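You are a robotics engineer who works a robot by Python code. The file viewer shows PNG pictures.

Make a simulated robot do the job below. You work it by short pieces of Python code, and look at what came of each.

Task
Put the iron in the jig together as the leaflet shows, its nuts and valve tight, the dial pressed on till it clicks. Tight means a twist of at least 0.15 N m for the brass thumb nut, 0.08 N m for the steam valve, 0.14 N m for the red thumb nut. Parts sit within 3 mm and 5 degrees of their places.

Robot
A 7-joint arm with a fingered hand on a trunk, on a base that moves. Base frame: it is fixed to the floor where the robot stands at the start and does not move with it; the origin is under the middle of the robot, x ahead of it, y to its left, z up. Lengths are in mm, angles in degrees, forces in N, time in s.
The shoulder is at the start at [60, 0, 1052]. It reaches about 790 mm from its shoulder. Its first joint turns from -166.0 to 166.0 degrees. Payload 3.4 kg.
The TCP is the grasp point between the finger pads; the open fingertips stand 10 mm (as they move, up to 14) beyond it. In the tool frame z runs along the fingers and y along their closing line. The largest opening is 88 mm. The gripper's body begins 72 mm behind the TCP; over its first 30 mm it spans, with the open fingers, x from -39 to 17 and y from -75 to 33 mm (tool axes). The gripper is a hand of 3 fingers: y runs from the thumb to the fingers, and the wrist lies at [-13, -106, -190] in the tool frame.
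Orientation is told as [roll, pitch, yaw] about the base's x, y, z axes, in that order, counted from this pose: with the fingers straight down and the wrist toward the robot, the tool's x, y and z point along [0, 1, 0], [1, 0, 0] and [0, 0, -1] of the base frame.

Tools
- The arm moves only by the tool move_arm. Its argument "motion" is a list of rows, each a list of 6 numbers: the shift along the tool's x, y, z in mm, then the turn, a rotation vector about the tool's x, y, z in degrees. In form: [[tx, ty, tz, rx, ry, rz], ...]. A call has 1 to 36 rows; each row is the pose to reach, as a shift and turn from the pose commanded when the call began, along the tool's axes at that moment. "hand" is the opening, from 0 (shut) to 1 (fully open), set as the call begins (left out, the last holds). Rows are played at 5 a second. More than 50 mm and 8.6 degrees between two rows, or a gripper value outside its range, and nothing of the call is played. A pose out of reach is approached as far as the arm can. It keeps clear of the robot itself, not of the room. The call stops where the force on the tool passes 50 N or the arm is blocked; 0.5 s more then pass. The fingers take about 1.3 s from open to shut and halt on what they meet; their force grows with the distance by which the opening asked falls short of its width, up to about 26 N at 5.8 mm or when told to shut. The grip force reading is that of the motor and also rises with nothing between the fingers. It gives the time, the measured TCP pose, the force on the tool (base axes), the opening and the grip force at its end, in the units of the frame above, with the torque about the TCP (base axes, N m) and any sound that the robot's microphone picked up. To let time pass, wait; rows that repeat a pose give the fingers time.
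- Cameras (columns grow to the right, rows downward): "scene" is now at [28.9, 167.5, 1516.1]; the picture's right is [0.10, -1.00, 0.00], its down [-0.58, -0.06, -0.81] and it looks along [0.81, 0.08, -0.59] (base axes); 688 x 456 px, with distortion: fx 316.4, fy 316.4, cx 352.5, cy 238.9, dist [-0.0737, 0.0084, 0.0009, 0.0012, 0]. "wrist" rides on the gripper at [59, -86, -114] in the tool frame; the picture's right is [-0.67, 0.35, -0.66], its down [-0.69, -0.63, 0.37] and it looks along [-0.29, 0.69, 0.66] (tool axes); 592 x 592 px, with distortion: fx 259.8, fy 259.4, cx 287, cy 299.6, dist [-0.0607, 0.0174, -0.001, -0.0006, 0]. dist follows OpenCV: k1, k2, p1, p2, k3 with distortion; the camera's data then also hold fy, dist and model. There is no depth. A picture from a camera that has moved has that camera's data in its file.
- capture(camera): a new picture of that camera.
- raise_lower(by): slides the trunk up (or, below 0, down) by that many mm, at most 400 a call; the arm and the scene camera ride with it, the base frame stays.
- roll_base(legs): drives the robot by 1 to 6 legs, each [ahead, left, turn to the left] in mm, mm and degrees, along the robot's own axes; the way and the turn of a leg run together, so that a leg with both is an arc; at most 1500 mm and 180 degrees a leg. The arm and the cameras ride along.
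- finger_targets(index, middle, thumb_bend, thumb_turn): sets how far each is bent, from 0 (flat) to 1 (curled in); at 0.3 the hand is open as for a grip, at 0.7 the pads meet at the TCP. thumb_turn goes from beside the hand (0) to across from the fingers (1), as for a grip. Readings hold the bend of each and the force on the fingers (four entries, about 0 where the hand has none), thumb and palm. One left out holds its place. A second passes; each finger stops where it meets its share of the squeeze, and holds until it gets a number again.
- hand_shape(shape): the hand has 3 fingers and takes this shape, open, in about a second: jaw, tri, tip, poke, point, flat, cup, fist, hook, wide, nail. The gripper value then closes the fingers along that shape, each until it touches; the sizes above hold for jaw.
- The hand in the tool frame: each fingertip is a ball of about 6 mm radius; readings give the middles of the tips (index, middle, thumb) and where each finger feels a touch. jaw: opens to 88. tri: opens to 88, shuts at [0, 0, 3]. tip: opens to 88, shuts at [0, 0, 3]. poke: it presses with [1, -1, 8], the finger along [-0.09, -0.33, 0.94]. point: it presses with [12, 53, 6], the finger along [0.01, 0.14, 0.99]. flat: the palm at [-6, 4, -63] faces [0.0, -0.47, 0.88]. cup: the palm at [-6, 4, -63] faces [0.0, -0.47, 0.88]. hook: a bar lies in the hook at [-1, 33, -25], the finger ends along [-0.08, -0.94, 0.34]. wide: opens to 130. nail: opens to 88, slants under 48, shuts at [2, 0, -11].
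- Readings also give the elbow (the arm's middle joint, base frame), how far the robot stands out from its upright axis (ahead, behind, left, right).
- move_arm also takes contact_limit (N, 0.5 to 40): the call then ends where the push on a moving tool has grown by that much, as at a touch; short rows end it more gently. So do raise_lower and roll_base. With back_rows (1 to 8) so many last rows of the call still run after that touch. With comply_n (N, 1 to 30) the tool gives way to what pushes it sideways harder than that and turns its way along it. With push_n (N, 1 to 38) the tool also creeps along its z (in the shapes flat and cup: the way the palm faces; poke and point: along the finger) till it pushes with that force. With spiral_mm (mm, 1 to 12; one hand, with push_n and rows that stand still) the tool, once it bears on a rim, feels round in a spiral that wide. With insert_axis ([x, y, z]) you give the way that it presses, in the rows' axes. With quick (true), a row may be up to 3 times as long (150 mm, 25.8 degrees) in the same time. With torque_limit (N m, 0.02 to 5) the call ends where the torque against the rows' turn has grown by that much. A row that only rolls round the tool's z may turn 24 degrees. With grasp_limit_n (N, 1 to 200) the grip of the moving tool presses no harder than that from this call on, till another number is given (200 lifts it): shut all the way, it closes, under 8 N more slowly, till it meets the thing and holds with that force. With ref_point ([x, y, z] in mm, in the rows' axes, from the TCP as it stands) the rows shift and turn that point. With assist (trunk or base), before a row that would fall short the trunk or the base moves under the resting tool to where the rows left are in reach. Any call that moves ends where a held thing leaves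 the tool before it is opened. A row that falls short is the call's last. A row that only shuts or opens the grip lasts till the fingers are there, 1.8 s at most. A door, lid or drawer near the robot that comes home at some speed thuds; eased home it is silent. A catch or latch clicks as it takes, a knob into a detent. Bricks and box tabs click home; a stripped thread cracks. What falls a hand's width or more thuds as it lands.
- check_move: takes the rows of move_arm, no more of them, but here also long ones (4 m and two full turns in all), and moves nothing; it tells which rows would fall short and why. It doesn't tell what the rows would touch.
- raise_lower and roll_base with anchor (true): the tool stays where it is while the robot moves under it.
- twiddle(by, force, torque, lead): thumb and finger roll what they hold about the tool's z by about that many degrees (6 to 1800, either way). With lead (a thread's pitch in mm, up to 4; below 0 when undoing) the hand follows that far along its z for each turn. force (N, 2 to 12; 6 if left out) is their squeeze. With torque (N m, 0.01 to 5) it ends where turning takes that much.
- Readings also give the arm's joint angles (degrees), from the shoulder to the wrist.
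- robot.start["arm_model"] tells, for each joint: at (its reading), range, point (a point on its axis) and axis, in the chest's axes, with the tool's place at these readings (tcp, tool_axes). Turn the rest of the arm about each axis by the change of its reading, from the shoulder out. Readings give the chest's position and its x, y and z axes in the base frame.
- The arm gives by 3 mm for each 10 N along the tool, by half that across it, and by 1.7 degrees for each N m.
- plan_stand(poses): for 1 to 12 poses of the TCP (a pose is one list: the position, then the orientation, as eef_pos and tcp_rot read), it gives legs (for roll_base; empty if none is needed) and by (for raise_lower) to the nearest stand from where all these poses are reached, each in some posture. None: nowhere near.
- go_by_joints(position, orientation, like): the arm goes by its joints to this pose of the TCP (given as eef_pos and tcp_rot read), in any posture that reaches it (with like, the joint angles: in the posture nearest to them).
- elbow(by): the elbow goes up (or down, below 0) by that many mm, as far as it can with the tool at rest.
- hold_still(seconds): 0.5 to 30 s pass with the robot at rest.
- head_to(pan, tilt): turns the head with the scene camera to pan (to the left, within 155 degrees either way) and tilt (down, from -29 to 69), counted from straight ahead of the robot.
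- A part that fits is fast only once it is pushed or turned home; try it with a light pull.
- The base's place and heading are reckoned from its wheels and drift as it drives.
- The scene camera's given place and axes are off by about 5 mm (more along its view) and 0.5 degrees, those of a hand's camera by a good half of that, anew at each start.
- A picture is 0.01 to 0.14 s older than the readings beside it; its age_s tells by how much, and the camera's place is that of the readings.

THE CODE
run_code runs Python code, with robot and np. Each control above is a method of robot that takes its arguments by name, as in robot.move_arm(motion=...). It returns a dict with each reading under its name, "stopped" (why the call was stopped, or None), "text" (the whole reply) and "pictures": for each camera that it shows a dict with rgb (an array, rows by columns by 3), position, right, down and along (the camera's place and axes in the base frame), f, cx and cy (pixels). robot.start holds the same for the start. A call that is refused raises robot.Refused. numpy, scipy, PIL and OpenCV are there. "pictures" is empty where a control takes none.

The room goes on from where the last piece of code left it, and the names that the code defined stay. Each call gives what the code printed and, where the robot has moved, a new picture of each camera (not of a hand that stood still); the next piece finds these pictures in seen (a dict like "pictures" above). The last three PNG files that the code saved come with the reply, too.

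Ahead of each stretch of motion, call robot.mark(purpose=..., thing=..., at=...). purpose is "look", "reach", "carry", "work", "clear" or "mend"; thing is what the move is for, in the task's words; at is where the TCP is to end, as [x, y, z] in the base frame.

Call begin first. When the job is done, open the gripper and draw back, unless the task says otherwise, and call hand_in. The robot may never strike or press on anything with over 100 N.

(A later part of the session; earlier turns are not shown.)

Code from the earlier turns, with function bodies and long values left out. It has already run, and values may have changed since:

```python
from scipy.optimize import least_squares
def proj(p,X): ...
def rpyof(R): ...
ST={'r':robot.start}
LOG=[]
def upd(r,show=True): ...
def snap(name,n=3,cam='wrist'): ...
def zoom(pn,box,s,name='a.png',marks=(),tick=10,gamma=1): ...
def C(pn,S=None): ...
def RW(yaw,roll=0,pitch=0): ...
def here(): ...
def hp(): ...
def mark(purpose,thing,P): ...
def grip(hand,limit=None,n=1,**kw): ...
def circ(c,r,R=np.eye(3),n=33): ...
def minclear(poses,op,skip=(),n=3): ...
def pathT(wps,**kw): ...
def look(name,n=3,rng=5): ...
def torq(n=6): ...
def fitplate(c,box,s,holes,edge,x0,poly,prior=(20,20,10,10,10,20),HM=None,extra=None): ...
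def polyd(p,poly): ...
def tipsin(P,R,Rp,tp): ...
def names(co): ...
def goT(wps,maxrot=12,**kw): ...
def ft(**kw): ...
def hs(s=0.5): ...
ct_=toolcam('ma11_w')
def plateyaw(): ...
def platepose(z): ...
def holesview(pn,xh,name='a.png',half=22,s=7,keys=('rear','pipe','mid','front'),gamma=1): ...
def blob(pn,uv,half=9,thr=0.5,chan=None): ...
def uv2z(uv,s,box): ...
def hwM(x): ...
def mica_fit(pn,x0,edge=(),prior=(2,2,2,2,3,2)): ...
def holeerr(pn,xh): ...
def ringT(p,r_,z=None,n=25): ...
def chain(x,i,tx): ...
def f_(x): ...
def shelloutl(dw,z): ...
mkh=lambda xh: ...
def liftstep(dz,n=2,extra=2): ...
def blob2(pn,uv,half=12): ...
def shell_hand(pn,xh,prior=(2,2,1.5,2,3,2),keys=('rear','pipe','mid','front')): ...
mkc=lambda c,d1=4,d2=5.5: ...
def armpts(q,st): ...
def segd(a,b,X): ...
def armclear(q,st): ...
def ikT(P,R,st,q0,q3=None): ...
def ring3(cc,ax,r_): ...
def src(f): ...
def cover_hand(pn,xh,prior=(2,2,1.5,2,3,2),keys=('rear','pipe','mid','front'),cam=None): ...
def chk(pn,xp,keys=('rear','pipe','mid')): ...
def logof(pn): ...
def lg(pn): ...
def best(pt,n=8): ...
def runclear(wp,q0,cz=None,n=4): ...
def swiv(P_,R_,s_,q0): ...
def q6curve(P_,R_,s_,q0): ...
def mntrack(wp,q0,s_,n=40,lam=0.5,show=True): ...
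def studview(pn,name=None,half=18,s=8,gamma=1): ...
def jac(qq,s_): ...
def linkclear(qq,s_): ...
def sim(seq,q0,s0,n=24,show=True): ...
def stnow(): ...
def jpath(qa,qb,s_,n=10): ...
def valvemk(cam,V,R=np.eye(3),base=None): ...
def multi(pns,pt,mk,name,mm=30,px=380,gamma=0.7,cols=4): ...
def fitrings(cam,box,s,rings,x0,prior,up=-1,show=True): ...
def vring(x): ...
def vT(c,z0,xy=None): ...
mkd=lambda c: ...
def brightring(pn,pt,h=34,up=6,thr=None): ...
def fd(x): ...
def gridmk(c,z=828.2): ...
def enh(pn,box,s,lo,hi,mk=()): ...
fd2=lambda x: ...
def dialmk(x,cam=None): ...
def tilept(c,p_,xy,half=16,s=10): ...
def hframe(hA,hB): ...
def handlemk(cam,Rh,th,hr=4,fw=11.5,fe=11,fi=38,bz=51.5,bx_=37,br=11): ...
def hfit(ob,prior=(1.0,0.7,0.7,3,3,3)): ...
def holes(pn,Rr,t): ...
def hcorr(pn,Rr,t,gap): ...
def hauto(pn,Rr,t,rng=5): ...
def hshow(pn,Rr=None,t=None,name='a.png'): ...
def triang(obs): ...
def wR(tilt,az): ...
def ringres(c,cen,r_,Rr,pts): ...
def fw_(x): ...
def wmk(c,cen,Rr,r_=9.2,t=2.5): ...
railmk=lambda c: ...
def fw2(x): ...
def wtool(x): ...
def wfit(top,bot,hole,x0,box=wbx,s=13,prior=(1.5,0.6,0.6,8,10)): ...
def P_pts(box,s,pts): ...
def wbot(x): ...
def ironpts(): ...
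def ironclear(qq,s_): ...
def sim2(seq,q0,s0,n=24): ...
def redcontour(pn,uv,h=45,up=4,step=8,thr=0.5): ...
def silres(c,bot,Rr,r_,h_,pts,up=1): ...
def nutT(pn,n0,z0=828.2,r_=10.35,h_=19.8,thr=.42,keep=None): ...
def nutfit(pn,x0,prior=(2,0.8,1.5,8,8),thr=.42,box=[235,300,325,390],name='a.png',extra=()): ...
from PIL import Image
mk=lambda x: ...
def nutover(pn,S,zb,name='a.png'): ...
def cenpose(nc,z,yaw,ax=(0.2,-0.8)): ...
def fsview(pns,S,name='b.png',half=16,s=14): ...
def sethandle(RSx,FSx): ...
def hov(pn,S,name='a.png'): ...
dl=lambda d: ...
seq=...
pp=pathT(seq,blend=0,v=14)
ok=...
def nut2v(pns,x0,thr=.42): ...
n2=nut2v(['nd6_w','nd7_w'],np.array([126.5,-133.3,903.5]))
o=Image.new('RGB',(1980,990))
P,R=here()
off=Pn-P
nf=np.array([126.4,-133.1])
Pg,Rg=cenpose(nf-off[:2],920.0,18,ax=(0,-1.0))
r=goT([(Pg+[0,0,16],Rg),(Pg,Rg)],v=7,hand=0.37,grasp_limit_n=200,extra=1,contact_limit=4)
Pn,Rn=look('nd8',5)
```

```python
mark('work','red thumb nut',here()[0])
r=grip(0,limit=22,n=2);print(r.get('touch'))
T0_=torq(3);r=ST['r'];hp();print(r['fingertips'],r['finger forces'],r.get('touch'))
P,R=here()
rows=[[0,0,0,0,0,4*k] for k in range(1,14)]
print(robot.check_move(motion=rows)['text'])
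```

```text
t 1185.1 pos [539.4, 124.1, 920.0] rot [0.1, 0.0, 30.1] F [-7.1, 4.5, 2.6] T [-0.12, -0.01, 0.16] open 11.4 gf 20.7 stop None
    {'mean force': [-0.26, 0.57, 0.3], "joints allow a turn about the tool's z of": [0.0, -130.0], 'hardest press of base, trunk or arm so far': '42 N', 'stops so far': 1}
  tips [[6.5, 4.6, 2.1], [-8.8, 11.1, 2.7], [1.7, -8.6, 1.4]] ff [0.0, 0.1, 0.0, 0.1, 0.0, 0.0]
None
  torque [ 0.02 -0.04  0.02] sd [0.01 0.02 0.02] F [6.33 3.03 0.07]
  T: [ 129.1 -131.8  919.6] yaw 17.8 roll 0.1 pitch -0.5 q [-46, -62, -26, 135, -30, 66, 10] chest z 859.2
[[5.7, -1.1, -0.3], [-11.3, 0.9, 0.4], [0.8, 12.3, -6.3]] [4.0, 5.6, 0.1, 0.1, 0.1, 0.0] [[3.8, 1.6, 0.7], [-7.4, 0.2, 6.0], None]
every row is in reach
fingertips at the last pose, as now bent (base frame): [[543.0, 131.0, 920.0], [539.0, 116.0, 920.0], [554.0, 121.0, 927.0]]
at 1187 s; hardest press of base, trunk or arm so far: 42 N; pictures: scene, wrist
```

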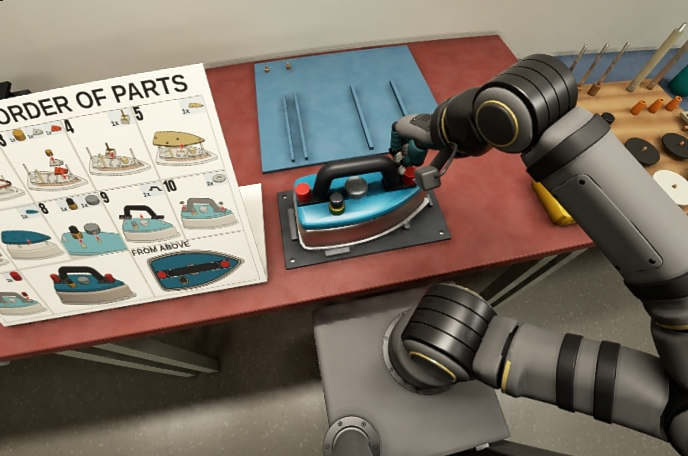

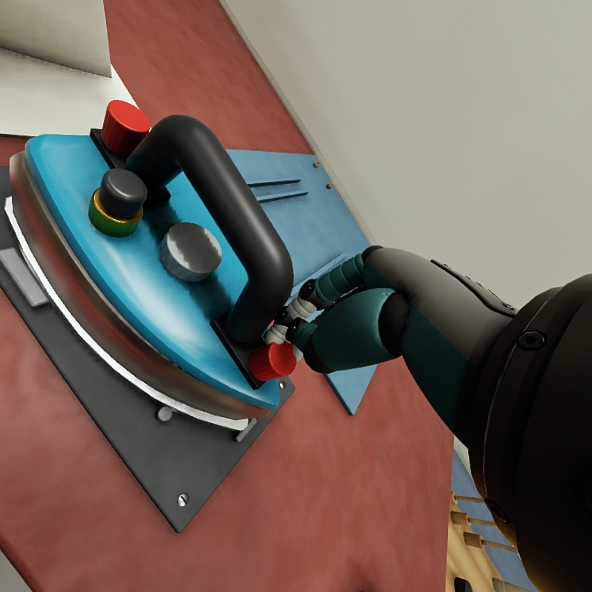

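```python
print(ST['r']['text'])
Pn,Rn=look('nd9',5)
snap('nd9',5,'scene')
zoom('nd9_s',[265,120,475,280],6,'s.png',[],gamma=.8)
c=C('nd9_w')
tips=np.array(ST['r']['fingertips'])
zoom('nd9_w',[220,280,340,400],9,'w.png',[(proj(ct_,tips),(0,255,255)),(proj(c,circ(np.r_[nf,903.8],10.35)),(0,255,0),'l'),(proj(c,circ(np.r_[nf,923.4],10.35)),(0,255,0),'l')],gamma=.7);
print([(Pn+Rn@t).round(1) for t in tips])
```

```text
time: 1186.9
eef_pos: [542.8, 125.3, 919.6]
tcp_rot: [0.1, -0.5, 30.2]
contact_force: [5.7, 2.4, -0.1]
mean force: [6.26, 2.9, 0.29]
ft_torque: [0.03, -0.07, 0.0]
opening: 2.9
grasp_force: 21.8
shape: tri
bend: [0.73, 0.72, 0.8, 1.0]
finger forces: [4.0, 5.6, 0.1, 0.1, 0.1, 0.0]
fingertips: [[5.7, -1.1, -0.3], [-11.3, 0.9, 0.4], [0.8, 12.3, -6.3]]
touch: [[3.8, 1.6, 0.7], [-7.4, 0.2, 6.0], -]
joint angles: [-45.5, -61.8, -25.8, 135.3, -29.5, 65.9, 10.4]
elbow: [220.7, -121.1, 1009.3]
joints allow a turn about the tool's z of: [0.0, -130.0]
trunk travel left (down, up): [-332.0, 258.0]
robot x, y, heading: [258.2, 61.3, 12.5]
stands out: [329.0, 274.0, 281.0, 270.0]
chest position: [263.8, 58.7, 859.2]
chest axes: [[0.9757, 0.2192, 0.0001], [-0.2192, 0.9757, -0.0004], [-0.0002, 0.0003, 1.0]]
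head pan, tilt: [-11.9, 62.1]
hardest press of base, trunk or arm so far: 42 N
stops so far: 1
  cam says [ 129.23 -130.88  919.67] [ 0.11 -0.54 17.73] ['pCD', 'pDA', 'mAB', 'mCD', 'mDA']
[array([ 126.4, -125.8,  920. ]), array([ 133.5, -141.4,  919.3]), array([ 140.6, -126.4,  926.1])]
at 1187 s; hardest press of base, trunk or arm so far: 42 N; pictures: s.png, w.png
```

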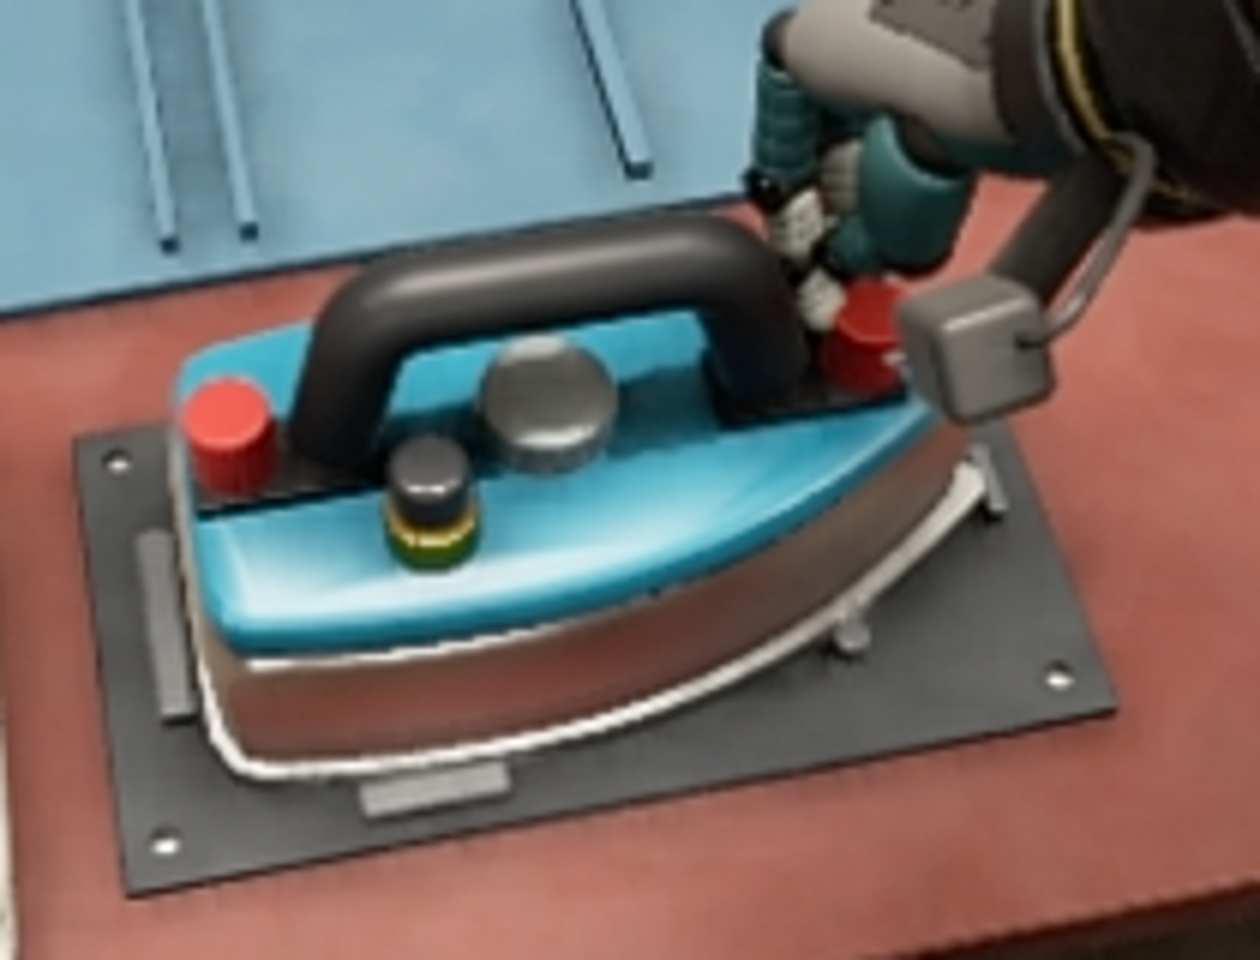

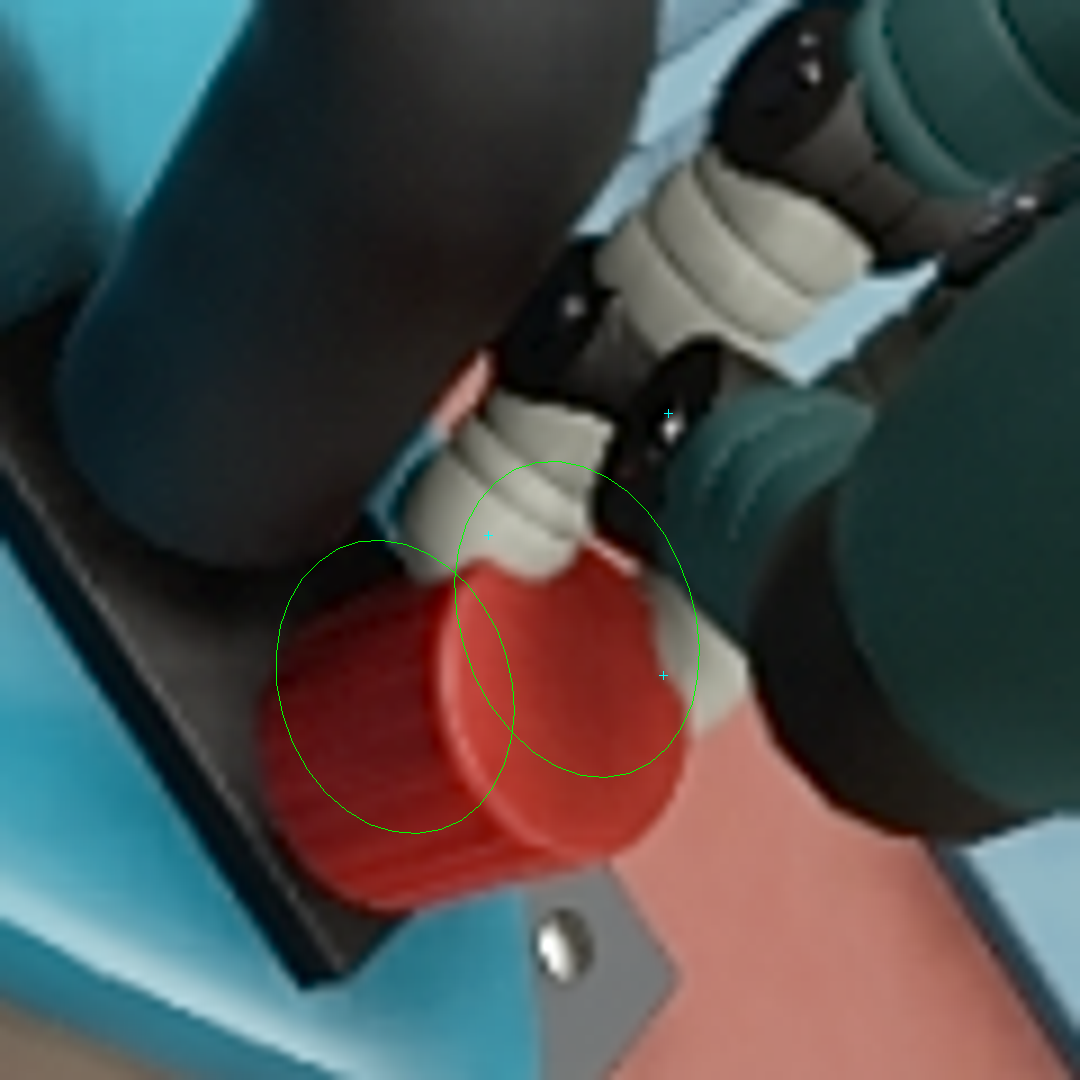

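```python
P,R=here()
mark('mend','red thumb nut',P+[3,0,16])
r=goT([(P+[3.5,0,2],R),(P+[4,0,9],R),(P+[1,-1,18],R)],v=6,extra=1)
print(r['fingertips'],r['finger forces'])
r=grip(0.38,n=1)
Pn,Rn=look('ne0',5)
n2=nutT('ne0_w',np.array([123,-135,903.8]),z0=903.8)
print('in tool',(Rn.T@(n2-Pn)).round(2))
nutover('ne0_w',n2,903.8);
```

```text
t 1188.3 pos [541.6, 123.4, 938.1] rot [0.1, -0.2, 30.2] F [0.0, -0.3, 0.4] T [-0.02, -0.01, -0.01] open 0.2 gf 21.8 stop None
    {"joints allow a turn about the tool's z of": [0.0, -120.0], 'hardest press of base, trunk or arm so far': '42 N', 'stops so far': 1}
  T: [ 127.5 -133.4  938.1] yaw 17.8 roll 0.1 pitch -0.2 q [-46, -60, -25, 132, -28, 68, 10] chest z 859.0
[[4.0, -4.6, -1.8], [-7.4, -1.5, 0.3], [0.3, 15.4, -8.1]] [0.1, 0.0, 0.0, 0.0, 0.0, 0.0]
t 1189.7 pos [541.6, 123.5, 938.1] rot [0.1, -0.2, 30.2] F [-0.2, -0.3, 0.1] T [0.0, 0.01, -0.01] open 31.8 gf 0.1 stop None
    {'mean force': [0.11, 0.12, 0.14], "joints allow a turn about the tool's z of": [0.0, -120.0], 'hardest press of base, trunk or arm so far': '42 N', 'stops so far': 1}
  tips [[8.0, 21.6, 4.0], [-6.8, 22.3, 3.0], [0.1, -22.4, 3.0]] ff [0.1, 0.0, 0.0, 0.1, 0.0, 0.0]
  cam says [ 128.1  -131.89  938.03] [ 0.17 -0.28 17.72] ['pCD', 'pDA', 'mAB', 'mCD', 'mDA']
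nut [ 121.79 -135.56] med res 11.19
in tool [-1.67 -7.3  34.19]
at 1190 s; hardest press of base, trunk or arm so far: 42 N; pictures: scene, wrist, a.png
```

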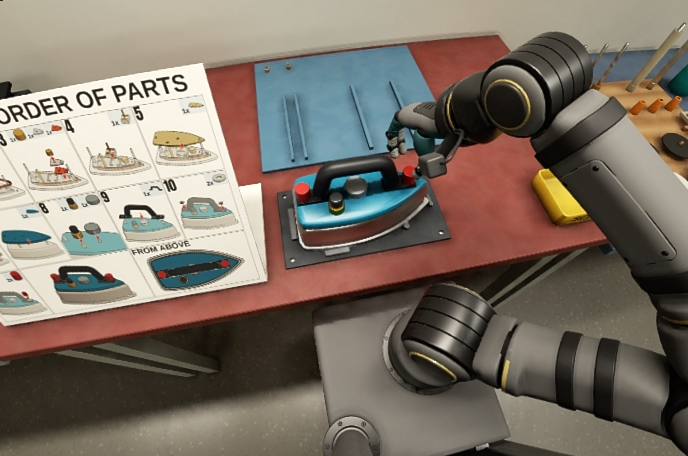

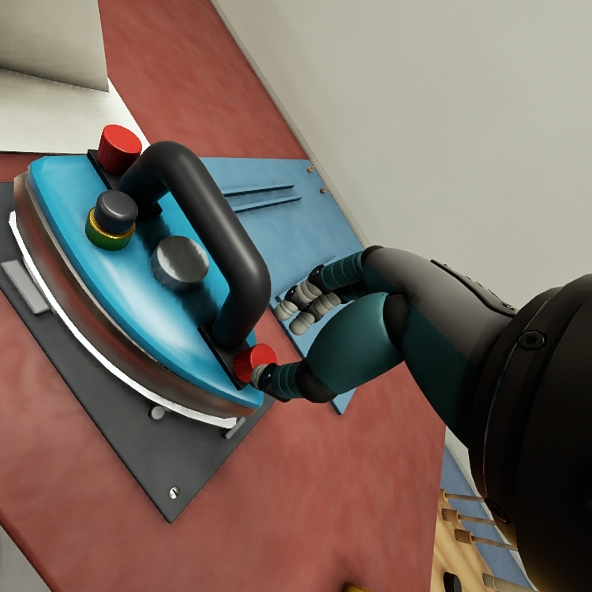

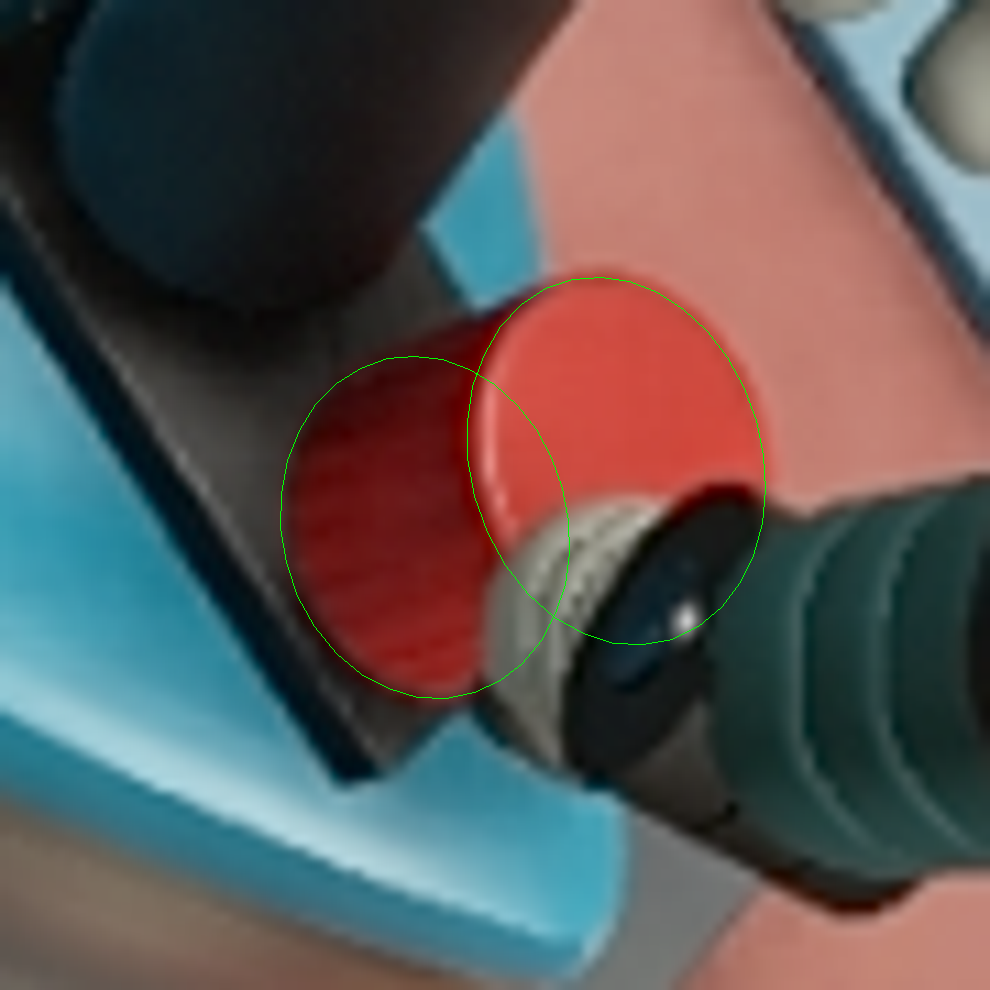

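```python
P,R=here();off=Pn-P;print(off)
nf=np.array([122.2,-135.5])
Pg,Rg=cenpose(nf-[0.3,1.1],915.0,18,ax=(-0.5,-0.6))
sethandle(np.array([126,22.]),nf)
print(minclear([(Pg,Rg)],34,skip=('fs','fs2'),n=2))
mark('reach','red thumb nut',Pg)
r=goT([(Pg+[0,0,20],Rg),(Pg+[0,0,10],Rg),(Pg,Rg)],v=6,extra=1,contact_limit=4)
print(r['fingertips'])
Pn,Rn=look('ne1',5)
print('in tool',(Rn.T@(np.r_[nf,903.8]-Pn)).round(2))
nutover('ne1_w',nf,903.8);
```

```text
[ 0.58  1.38 -0.07]
[('h2', 7.8), ('handle', 21.2)]
t 1191.4 pos [538.2, 121.4, 914.9] rot [0.1, -0.2, 30.2] F [-0.3, 0.4, 0.3] T [0.02, -0.02, 0.04] open 32.3 gf 0.1 stop None
    {"joints allow a turn about the tool's z of": [0.0, -130.0], 'hardest press of base, trunk or arm so far': '42 N', 'stops so far': 1}
  T: [ 123.8 -134.6  914.9] yaw 17.8 roll 0.1 pitch -0.2 q [-44, -63, -26, 137, -29, 66, 10] chest z 859.0
[[6.9, 23.2, 4.0], [-6.8, 22.3, 3.0], [0.1, -22.4, 3.0]]
  cam says [ 123.26 -133.47  915.07] [ 0.1  -0.31 17.77] ['pCD', 'pDA', 'mAB', 'mCD']
in tool [-1.64 -1.69 11.26]
at 1191 s; hardest press of base, trunk or arm so far: 42 N; pictures: scene, wrist, a.png
```

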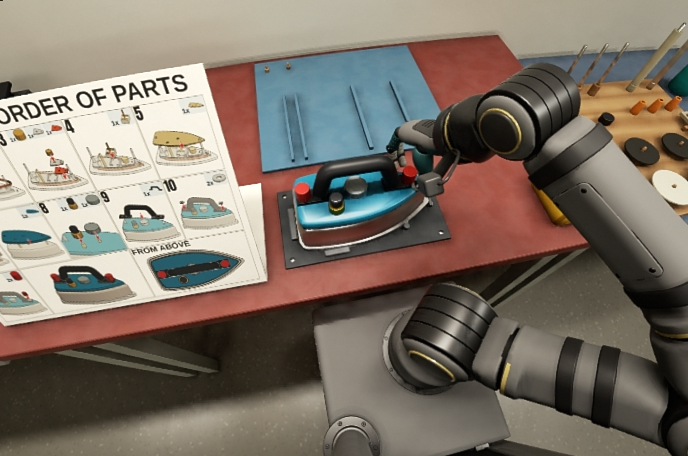

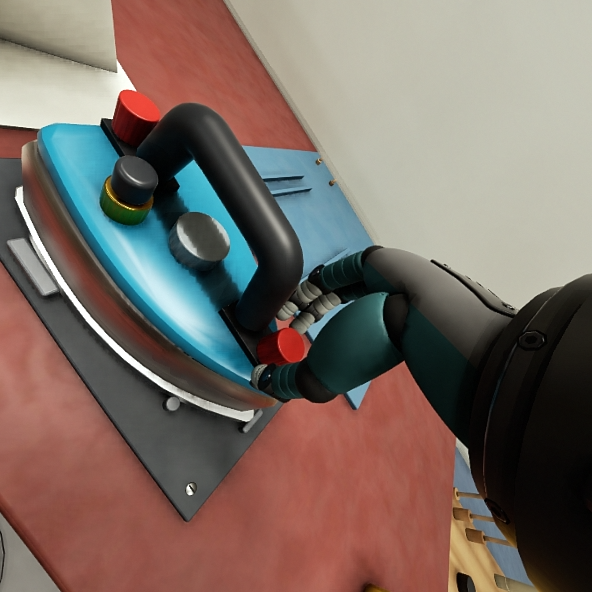

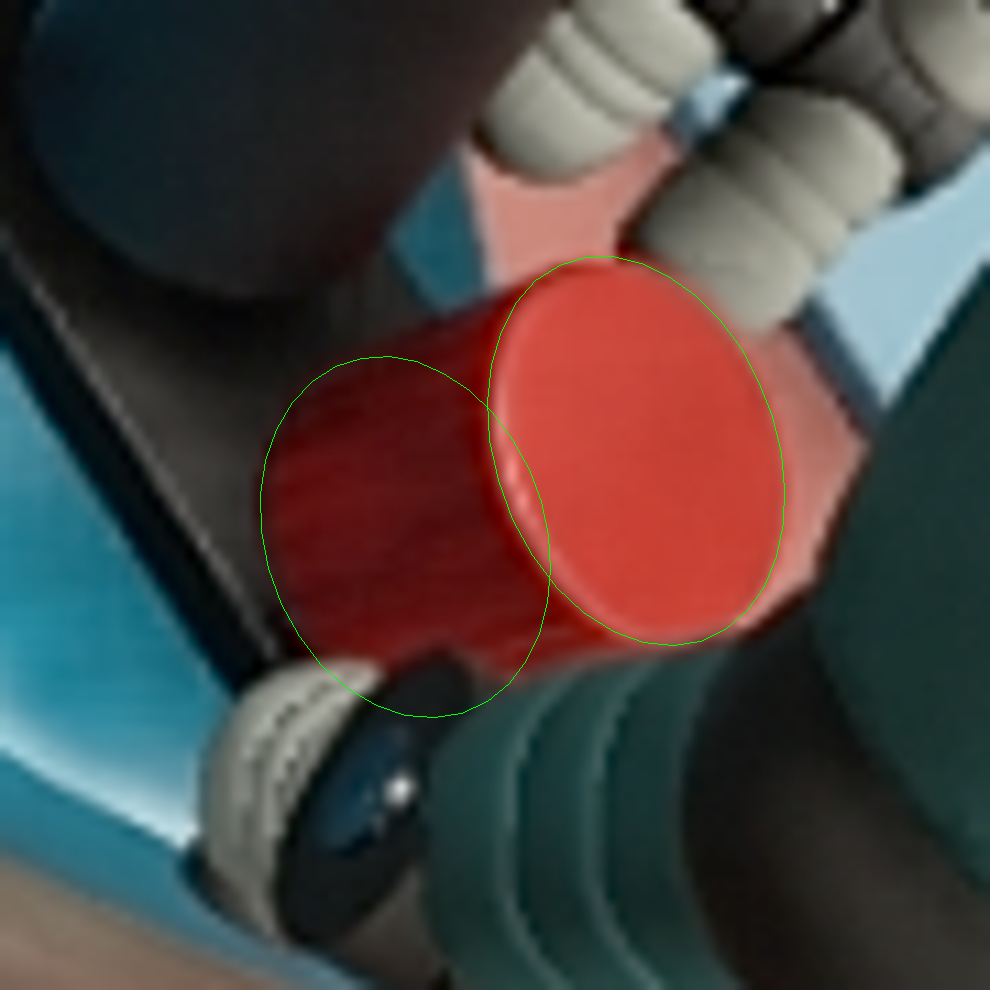

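```python
mark('work','red thumb nut',here()[0])
r=grip(0,limit=12,n=2);print(r.get('touch'))
T0_=torq(2);r=ST['r'];hp();print(r['fingertips'],r['finger forces'],r.get('touch'))
Pn,Rn=look('ne2',5)
nutover('ne2_w',nf,903.8);
```

```text
t 1193.2 pos [537.9, 121.4, 915.6] rot [-0.2, -0.4, 30.0] F [-0.7, 2.6, 0.4] T [0.06, 0.03, -0.04] open 7.6 gf 11.5 stop None
    {'mean force': [0.23, 0.37, 0.68], 'touch': [[7.6, 1.6, 3.9], [-4.5, 7.6, 9.0], [2.0, -9.2, 2.2]], "joints allow a turn about the tool's z of": [0.0, -130.0], 'hardest press of base, trunk or arm so far': '42 N', 'stops so far': 1}
  tips [[8.5, 1.7, 2.5], [-6.8, 7.8, 3.7], [2.8, -12.2, 2.2]] ff [5.6, 4.8, 0.0, 0.1, 5.5, 0.0]
[[7.6, 1.6, 3.9], [-4.5, 7.6, 9.0], [2.0, -9.2, 2.2]]
  torque [-0.01  0.04  0.02] sd [0.01 0.01 0.  ] F [-4.9   7.95  5.9 ]
  T: [ 122.7 -132.1  916.6] yaw 17.7 roll 0.2 pitch -0.3 q [-44, -63, -25, 136, -29, 66, 10] chest z 858.6
[[6.0, -4.0, 1.1], [-7.4, 12.1, 4.8], [2.3, -7.9, 1.8]] [4.7, 8.4, 0.0, 0.1, 12.4, 0.0] [[3.8, -1.8, 0.6], [-6.0, 9.6, 9.3], [-1.9, -8.5, 8.3]]
  cam says [ 122.8  -130.3   917.52] [ 0.2  -0.39 17.73] ['pAB', 'pCD', 'pDA', 'mAB', 'mCD', 'mDA']
at 1195 s; hardest press of base, trunk or arm so far: 42 N; pictures: scene, wrist, a.png
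```

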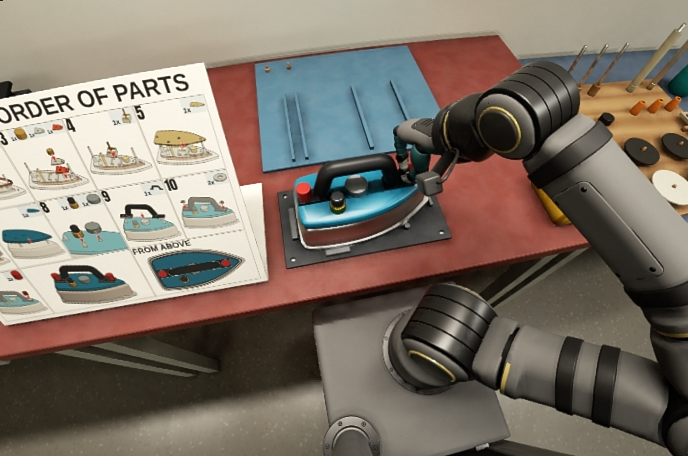

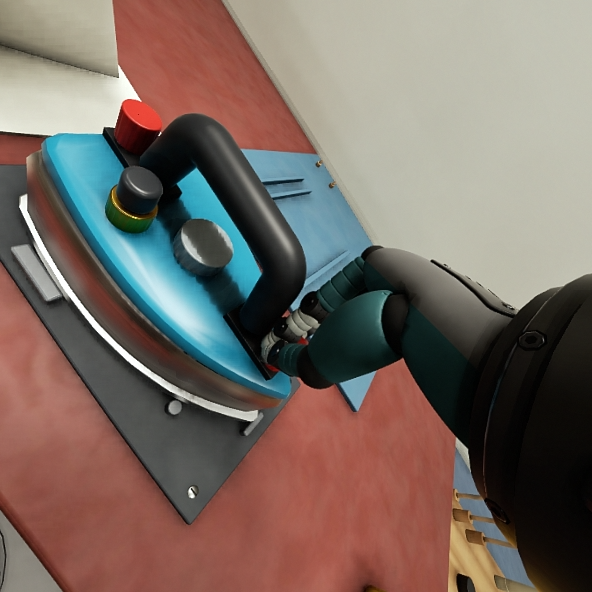

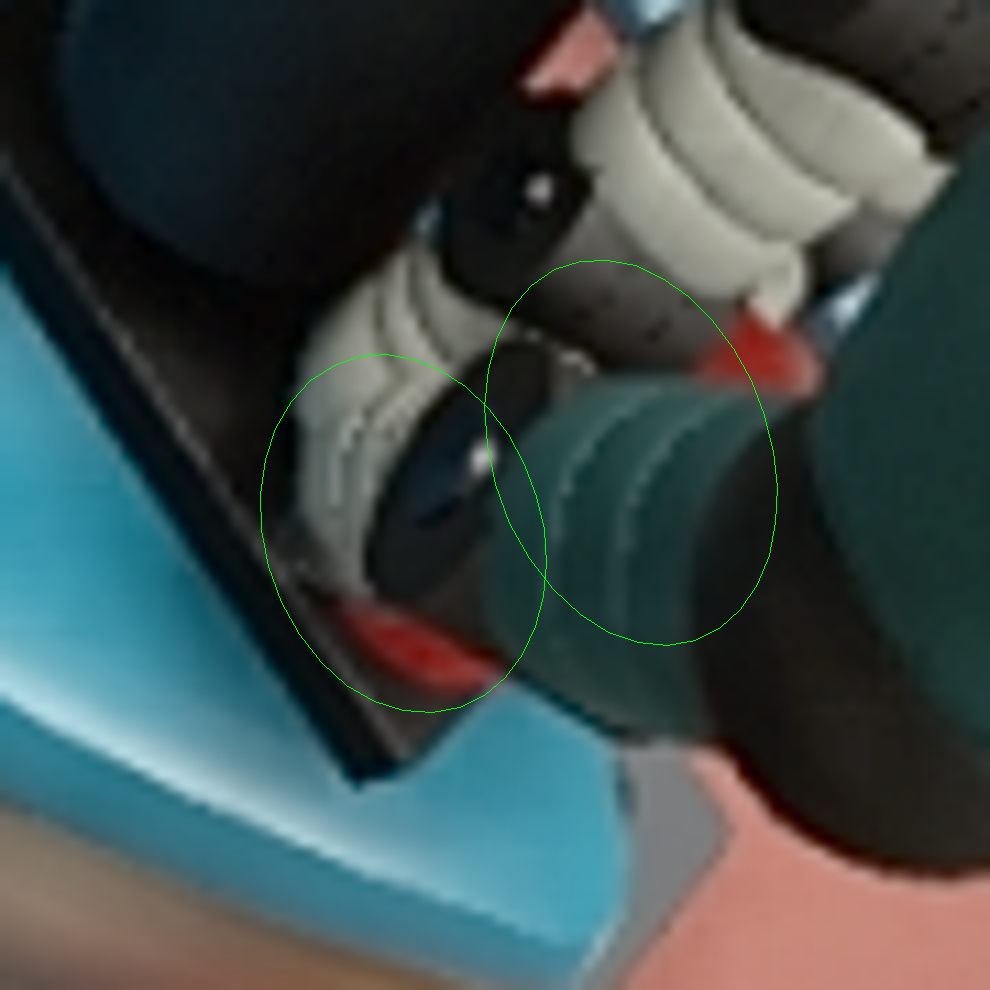

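```python
print(type(LOG),len(LOG));print(LOG[-1].keys() if isinstance(LOG[-1],dict) else LOG[-1])
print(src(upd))
last=None
for r_ in LOG:
    if isinstance(r_,dict) and r_.get('touch') and r_.get('shape') in('tip','tri') and r_['grasp_force']>3:
        key=(round(r_['opening']),r_['shape'],round(r_['grasp_force']/3))
        if key!=last: print(r_['time'],r_['shape'],'op',r_['opening'],'gf',r_['grasp_force'],'z',r_['eef_pos'][2],r_['fingertips'],r_['touch'],r_['finger forces'][:2],r_['finger forces'][4],r_['ft_torque'][2])
        last=key
```

```text
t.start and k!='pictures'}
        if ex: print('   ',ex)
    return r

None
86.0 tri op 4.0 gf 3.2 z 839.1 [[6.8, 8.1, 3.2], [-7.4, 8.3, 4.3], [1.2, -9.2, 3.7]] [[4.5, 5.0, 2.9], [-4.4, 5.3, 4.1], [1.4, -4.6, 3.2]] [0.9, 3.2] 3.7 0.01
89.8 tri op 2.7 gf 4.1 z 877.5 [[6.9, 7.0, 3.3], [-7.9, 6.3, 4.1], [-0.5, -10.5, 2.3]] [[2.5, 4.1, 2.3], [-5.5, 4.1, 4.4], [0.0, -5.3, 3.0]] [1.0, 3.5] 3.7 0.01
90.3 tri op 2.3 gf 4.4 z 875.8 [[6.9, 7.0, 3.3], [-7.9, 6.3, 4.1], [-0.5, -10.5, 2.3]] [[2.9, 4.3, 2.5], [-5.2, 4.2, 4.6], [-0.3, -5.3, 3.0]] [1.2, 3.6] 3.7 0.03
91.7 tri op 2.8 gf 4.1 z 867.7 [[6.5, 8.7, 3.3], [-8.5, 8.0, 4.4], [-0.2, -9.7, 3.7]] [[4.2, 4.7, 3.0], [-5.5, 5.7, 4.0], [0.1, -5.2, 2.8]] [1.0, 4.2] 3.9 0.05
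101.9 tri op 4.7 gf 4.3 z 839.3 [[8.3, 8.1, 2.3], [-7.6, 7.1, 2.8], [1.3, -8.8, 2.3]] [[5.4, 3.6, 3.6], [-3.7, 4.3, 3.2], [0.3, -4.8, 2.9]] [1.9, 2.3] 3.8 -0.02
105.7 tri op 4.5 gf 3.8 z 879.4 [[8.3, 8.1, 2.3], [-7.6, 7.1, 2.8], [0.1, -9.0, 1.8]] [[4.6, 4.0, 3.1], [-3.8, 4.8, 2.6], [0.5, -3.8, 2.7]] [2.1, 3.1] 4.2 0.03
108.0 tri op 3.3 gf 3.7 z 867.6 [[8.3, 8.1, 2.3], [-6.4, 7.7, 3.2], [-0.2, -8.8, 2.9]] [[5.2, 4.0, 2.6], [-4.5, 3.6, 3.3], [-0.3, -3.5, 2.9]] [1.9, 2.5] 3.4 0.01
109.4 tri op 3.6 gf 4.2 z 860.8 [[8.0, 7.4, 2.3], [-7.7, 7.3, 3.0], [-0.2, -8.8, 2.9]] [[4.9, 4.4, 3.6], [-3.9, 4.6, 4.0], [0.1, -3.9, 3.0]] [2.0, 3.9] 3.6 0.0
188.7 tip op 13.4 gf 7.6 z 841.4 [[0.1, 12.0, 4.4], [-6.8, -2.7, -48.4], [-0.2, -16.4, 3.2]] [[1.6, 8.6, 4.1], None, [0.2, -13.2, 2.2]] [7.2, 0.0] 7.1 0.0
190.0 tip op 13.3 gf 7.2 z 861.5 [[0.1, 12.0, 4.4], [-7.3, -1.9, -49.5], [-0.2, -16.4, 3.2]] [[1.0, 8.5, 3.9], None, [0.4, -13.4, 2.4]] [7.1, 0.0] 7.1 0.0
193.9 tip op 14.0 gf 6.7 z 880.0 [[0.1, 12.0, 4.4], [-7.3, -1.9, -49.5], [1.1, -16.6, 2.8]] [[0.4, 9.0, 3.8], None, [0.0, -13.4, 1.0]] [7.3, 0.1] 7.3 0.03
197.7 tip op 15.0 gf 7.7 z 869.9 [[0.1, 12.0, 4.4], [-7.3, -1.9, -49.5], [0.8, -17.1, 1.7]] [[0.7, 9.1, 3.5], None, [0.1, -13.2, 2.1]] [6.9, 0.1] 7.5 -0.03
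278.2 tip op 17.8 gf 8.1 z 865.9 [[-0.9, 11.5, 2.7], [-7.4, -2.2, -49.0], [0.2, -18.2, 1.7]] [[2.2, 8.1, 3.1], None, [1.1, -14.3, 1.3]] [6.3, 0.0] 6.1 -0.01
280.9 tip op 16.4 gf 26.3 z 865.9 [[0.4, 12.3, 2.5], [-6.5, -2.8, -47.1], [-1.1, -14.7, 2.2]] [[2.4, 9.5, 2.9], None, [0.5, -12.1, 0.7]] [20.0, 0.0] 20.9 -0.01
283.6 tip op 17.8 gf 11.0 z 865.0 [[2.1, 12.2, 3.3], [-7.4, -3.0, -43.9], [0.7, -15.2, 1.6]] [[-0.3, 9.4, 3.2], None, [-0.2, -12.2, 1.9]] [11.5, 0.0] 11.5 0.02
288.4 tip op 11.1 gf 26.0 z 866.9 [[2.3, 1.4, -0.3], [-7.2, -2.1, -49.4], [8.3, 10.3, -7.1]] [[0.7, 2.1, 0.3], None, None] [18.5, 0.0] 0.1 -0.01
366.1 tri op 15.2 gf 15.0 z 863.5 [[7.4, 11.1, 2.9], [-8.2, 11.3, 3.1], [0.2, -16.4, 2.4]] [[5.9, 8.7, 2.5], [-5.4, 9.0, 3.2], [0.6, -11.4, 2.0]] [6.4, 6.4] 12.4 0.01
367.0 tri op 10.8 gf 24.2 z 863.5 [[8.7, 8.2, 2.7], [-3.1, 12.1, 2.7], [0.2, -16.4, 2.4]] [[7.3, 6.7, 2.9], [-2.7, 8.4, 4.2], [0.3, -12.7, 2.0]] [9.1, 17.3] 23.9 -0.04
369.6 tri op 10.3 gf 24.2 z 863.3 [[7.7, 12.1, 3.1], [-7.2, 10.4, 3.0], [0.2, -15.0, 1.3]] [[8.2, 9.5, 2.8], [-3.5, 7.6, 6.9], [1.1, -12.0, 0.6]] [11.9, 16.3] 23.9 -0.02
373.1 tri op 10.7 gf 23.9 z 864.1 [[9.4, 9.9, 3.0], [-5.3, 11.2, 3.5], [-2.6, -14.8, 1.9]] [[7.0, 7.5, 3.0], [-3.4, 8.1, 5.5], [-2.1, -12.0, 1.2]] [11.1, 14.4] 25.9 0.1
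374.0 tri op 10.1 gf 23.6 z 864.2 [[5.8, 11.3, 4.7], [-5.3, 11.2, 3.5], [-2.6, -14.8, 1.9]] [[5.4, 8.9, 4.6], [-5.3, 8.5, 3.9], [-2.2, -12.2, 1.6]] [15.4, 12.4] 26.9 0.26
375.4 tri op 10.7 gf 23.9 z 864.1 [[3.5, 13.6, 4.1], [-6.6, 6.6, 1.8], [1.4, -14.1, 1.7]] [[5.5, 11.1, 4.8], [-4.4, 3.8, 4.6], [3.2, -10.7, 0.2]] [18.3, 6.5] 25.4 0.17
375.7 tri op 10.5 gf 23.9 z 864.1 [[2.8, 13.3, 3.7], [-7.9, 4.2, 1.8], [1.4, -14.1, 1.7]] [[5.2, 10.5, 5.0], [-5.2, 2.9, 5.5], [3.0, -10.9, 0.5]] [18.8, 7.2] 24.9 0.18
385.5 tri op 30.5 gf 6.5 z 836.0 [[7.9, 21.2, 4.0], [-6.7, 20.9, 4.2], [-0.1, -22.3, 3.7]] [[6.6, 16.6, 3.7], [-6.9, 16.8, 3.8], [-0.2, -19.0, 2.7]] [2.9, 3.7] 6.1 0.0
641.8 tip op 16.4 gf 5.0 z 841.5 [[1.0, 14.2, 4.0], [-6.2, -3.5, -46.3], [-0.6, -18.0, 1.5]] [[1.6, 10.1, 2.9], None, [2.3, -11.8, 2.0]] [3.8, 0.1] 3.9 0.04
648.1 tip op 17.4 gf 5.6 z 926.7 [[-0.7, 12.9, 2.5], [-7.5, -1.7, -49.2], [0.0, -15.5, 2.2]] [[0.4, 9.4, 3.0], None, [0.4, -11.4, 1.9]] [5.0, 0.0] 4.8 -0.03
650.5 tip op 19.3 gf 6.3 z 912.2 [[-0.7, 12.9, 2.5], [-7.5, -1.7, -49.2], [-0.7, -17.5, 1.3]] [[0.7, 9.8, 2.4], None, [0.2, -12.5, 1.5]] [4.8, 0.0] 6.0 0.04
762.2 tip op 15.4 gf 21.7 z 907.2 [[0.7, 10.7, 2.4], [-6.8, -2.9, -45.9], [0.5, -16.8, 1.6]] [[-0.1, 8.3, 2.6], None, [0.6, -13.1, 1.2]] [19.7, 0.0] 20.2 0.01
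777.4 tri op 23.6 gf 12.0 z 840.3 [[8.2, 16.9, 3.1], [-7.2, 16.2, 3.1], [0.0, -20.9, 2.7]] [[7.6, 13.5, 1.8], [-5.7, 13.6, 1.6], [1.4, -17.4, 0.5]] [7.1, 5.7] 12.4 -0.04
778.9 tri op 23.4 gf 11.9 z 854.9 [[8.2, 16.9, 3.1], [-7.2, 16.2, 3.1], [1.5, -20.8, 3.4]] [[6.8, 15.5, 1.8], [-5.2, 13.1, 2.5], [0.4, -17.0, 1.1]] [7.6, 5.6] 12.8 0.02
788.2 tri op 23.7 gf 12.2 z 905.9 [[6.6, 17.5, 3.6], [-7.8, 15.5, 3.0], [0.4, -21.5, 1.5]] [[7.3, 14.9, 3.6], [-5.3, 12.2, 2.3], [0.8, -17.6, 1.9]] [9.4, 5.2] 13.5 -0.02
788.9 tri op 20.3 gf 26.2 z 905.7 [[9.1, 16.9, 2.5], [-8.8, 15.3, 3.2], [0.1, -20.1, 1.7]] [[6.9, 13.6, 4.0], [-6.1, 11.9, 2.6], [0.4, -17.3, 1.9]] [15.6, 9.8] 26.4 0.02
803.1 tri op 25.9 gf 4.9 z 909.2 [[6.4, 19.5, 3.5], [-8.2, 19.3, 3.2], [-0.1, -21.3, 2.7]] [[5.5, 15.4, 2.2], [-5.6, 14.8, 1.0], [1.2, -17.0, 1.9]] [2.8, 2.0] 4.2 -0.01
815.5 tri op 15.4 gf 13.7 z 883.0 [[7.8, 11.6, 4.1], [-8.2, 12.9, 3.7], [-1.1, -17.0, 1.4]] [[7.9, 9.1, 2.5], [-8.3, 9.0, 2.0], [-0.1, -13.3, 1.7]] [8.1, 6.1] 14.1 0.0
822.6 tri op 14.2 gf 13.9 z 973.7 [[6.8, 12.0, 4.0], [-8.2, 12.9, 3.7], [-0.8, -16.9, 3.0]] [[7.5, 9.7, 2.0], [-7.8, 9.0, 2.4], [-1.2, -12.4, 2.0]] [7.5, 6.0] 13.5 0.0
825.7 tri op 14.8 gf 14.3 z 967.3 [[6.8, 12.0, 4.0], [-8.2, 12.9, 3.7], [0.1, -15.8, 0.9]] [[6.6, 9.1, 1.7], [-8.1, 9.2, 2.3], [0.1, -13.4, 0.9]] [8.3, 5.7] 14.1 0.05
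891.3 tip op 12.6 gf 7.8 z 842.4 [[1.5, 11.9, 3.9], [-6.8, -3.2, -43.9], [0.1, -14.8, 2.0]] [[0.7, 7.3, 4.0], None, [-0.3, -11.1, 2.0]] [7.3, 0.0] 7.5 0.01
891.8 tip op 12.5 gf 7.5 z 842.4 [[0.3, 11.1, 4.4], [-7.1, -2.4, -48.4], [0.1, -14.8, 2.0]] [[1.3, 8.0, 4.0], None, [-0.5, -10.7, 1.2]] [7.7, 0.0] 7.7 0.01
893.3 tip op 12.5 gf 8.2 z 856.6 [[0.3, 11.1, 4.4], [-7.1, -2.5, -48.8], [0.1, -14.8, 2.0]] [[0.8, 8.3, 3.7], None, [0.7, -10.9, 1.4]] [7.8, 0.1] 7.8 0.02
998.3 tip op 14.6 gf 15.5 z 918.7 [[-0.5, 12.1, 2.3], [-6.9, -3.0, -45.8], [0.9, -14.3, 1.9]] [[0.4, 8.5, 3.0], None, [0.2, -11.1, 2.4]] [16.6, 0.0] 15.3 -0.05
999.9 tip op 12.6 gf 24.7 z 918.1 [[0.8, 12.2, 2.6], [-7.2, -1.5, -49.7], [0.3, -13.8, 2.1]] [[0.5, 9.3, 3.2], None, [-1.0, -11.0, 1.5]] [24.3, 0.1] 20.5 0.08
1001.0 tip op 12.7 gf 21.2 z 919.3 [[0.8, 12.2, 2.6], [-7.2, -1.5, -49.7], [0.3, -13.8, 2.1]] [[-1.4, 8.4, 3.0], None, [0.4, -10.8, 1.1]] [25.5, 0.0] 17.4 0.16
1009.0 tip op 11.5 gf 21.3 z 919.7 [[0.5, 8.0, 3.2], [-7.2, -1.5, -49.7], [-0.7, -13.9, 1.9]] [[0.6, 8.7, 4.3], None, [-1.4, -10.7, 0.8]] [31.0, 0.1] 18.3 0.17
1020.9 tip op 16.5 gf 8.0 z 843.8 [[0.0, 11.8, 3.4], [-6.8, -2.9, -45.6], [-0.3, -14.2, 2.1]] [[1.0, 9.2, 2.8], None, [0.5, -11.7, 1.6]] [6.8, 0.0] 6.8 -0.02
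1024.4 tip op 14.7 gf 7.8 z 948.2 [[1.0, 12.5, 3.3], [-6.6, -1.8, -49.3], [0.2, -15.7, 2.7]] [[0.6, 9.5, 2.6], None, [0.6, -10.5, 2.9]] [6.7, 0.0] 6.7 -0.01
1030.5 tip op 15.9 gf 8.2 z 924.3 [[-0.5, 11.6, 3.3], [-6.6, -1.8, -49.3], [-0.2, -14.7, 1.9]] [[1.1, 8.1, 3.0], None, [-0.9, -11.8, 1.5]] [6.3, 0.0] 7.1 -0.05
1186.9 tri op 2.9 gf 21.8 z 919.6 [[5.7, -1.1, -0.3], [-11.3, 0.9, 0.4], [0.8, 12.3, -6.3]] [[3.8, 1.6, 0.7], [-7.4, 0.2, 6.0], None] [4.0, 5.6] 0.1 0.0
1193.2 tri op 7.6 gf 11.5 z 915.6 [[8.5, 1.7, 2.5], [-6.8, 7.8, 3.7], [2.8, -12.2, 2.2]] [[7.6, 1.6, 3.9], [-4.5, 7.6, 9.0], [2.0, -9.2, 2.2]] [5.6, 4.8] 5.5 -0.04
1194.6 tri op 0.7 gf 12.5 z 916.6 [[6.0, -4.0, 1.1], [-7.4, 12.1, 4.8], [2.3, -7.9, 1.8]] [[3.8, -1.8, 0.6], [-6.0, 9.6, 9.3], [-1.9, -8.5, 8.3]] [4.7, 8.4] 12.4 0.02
at 1195 s; hardest press of base, trunk or arm so far: 42 N; pictures: none, as the robot has not moved
```

```python
mark('mend','red thumb nut',np.array([124,-135,943.]))
r=grip(0.4,limit=200,n=1);hp()
P,R=here()
r=goT([(np.array([123.8,-135.5,925.]),RW(18,0,0)),(np.array([124,-135.5,943.]),RW(18,0,0))],v=12,contact_limit=5)
r=upd(robot.hand_shape(shape='tip'));print(r['fingertips'])
Pn,Rn=look('ne3',5)
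n2=nutT('ne3_w',np.array([123,-136,903.8]),z0=903.8)
print('in tool',(Rn.T@(n2-Pn)).round(2))
nutover('ne3_w',n2,903.8);
```

```text
t 1196.6 pos [536.7, 123.1, 916.4] rot [0.1, -0.2, 30.2] F [-0.3, 0.2, 0.7] T [-0.01, -0.02, -0.02] open 36.3 gf 0.0 stop None
    {'mean force': [-0.9, 0.6, 0.69], "joints allow a turn about the tool's z of": [0.0, -130.0], 'hardest press of base, trunk or arm so far': '42 N', 'stops so far': 1}
  tips [[6.9, 23.8, 2.3], [-6.6, 24.0, 3.3], [-0.3, -23.9, 2.7]] ff [0.1, 0.0, 0.1, 0.0, 0.0, 0.0]
  T: [ 122.7 -132.6  916.4] yaw 17.8 roll 0.1 pitch -0.2 q [-44, -63, -25, 136, -29, 66, 10] chest z 858.7
t 1198.2 pos [540.2, 117.1, 941.0] rot [0.0, 0.1, 30.5] F [-0.2, 1.1, 1.1] T [0.0, -0.01, 0.01] open 36.3 gf 0.0 stop None
    {"joints allow a turn about the tool's z of": [0.0, -120.0], 'hardest press of base, trunk or arm so far': '42 N', 'stops so far': 1}
  T: [ 124.8 -139.2  941. ] yaw 18.1 roll 0.0 pitch 0.1 q [-45, -61, -25, 131, -28, 70, 8] chest z 858.8
t 1199.1 pos [540.2, 117.1, 941.0] rot [0.0, 0.1, 30.3] F [0.2, 0.0, 0.8] T [0.04, 0.0, -0.04] open 80.5 gf 0.1 stop None
    {'hardest press of base, trunk or arm so far': '42 N', 'stops so far': 1}
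[[-0.6, 47.4, 1.0], [-7.3, -3.5, -36.1], [-0.4, -48.4, 0.9]]
  cam says [ 124.72 -137.38  940.76] [ 0.03  0.05 18.03] ['pBC', 'pCD', 'pDA', 'mAB', 'mCD', 'mDA']
nut [ 125.69 -135.45] med res 14.8
in tool [ 1.51  1.55 36.96]
at 1201 s; hardest press of base, trunk or arm so far: 42 N; pictures: scene, wrist, a.png
```

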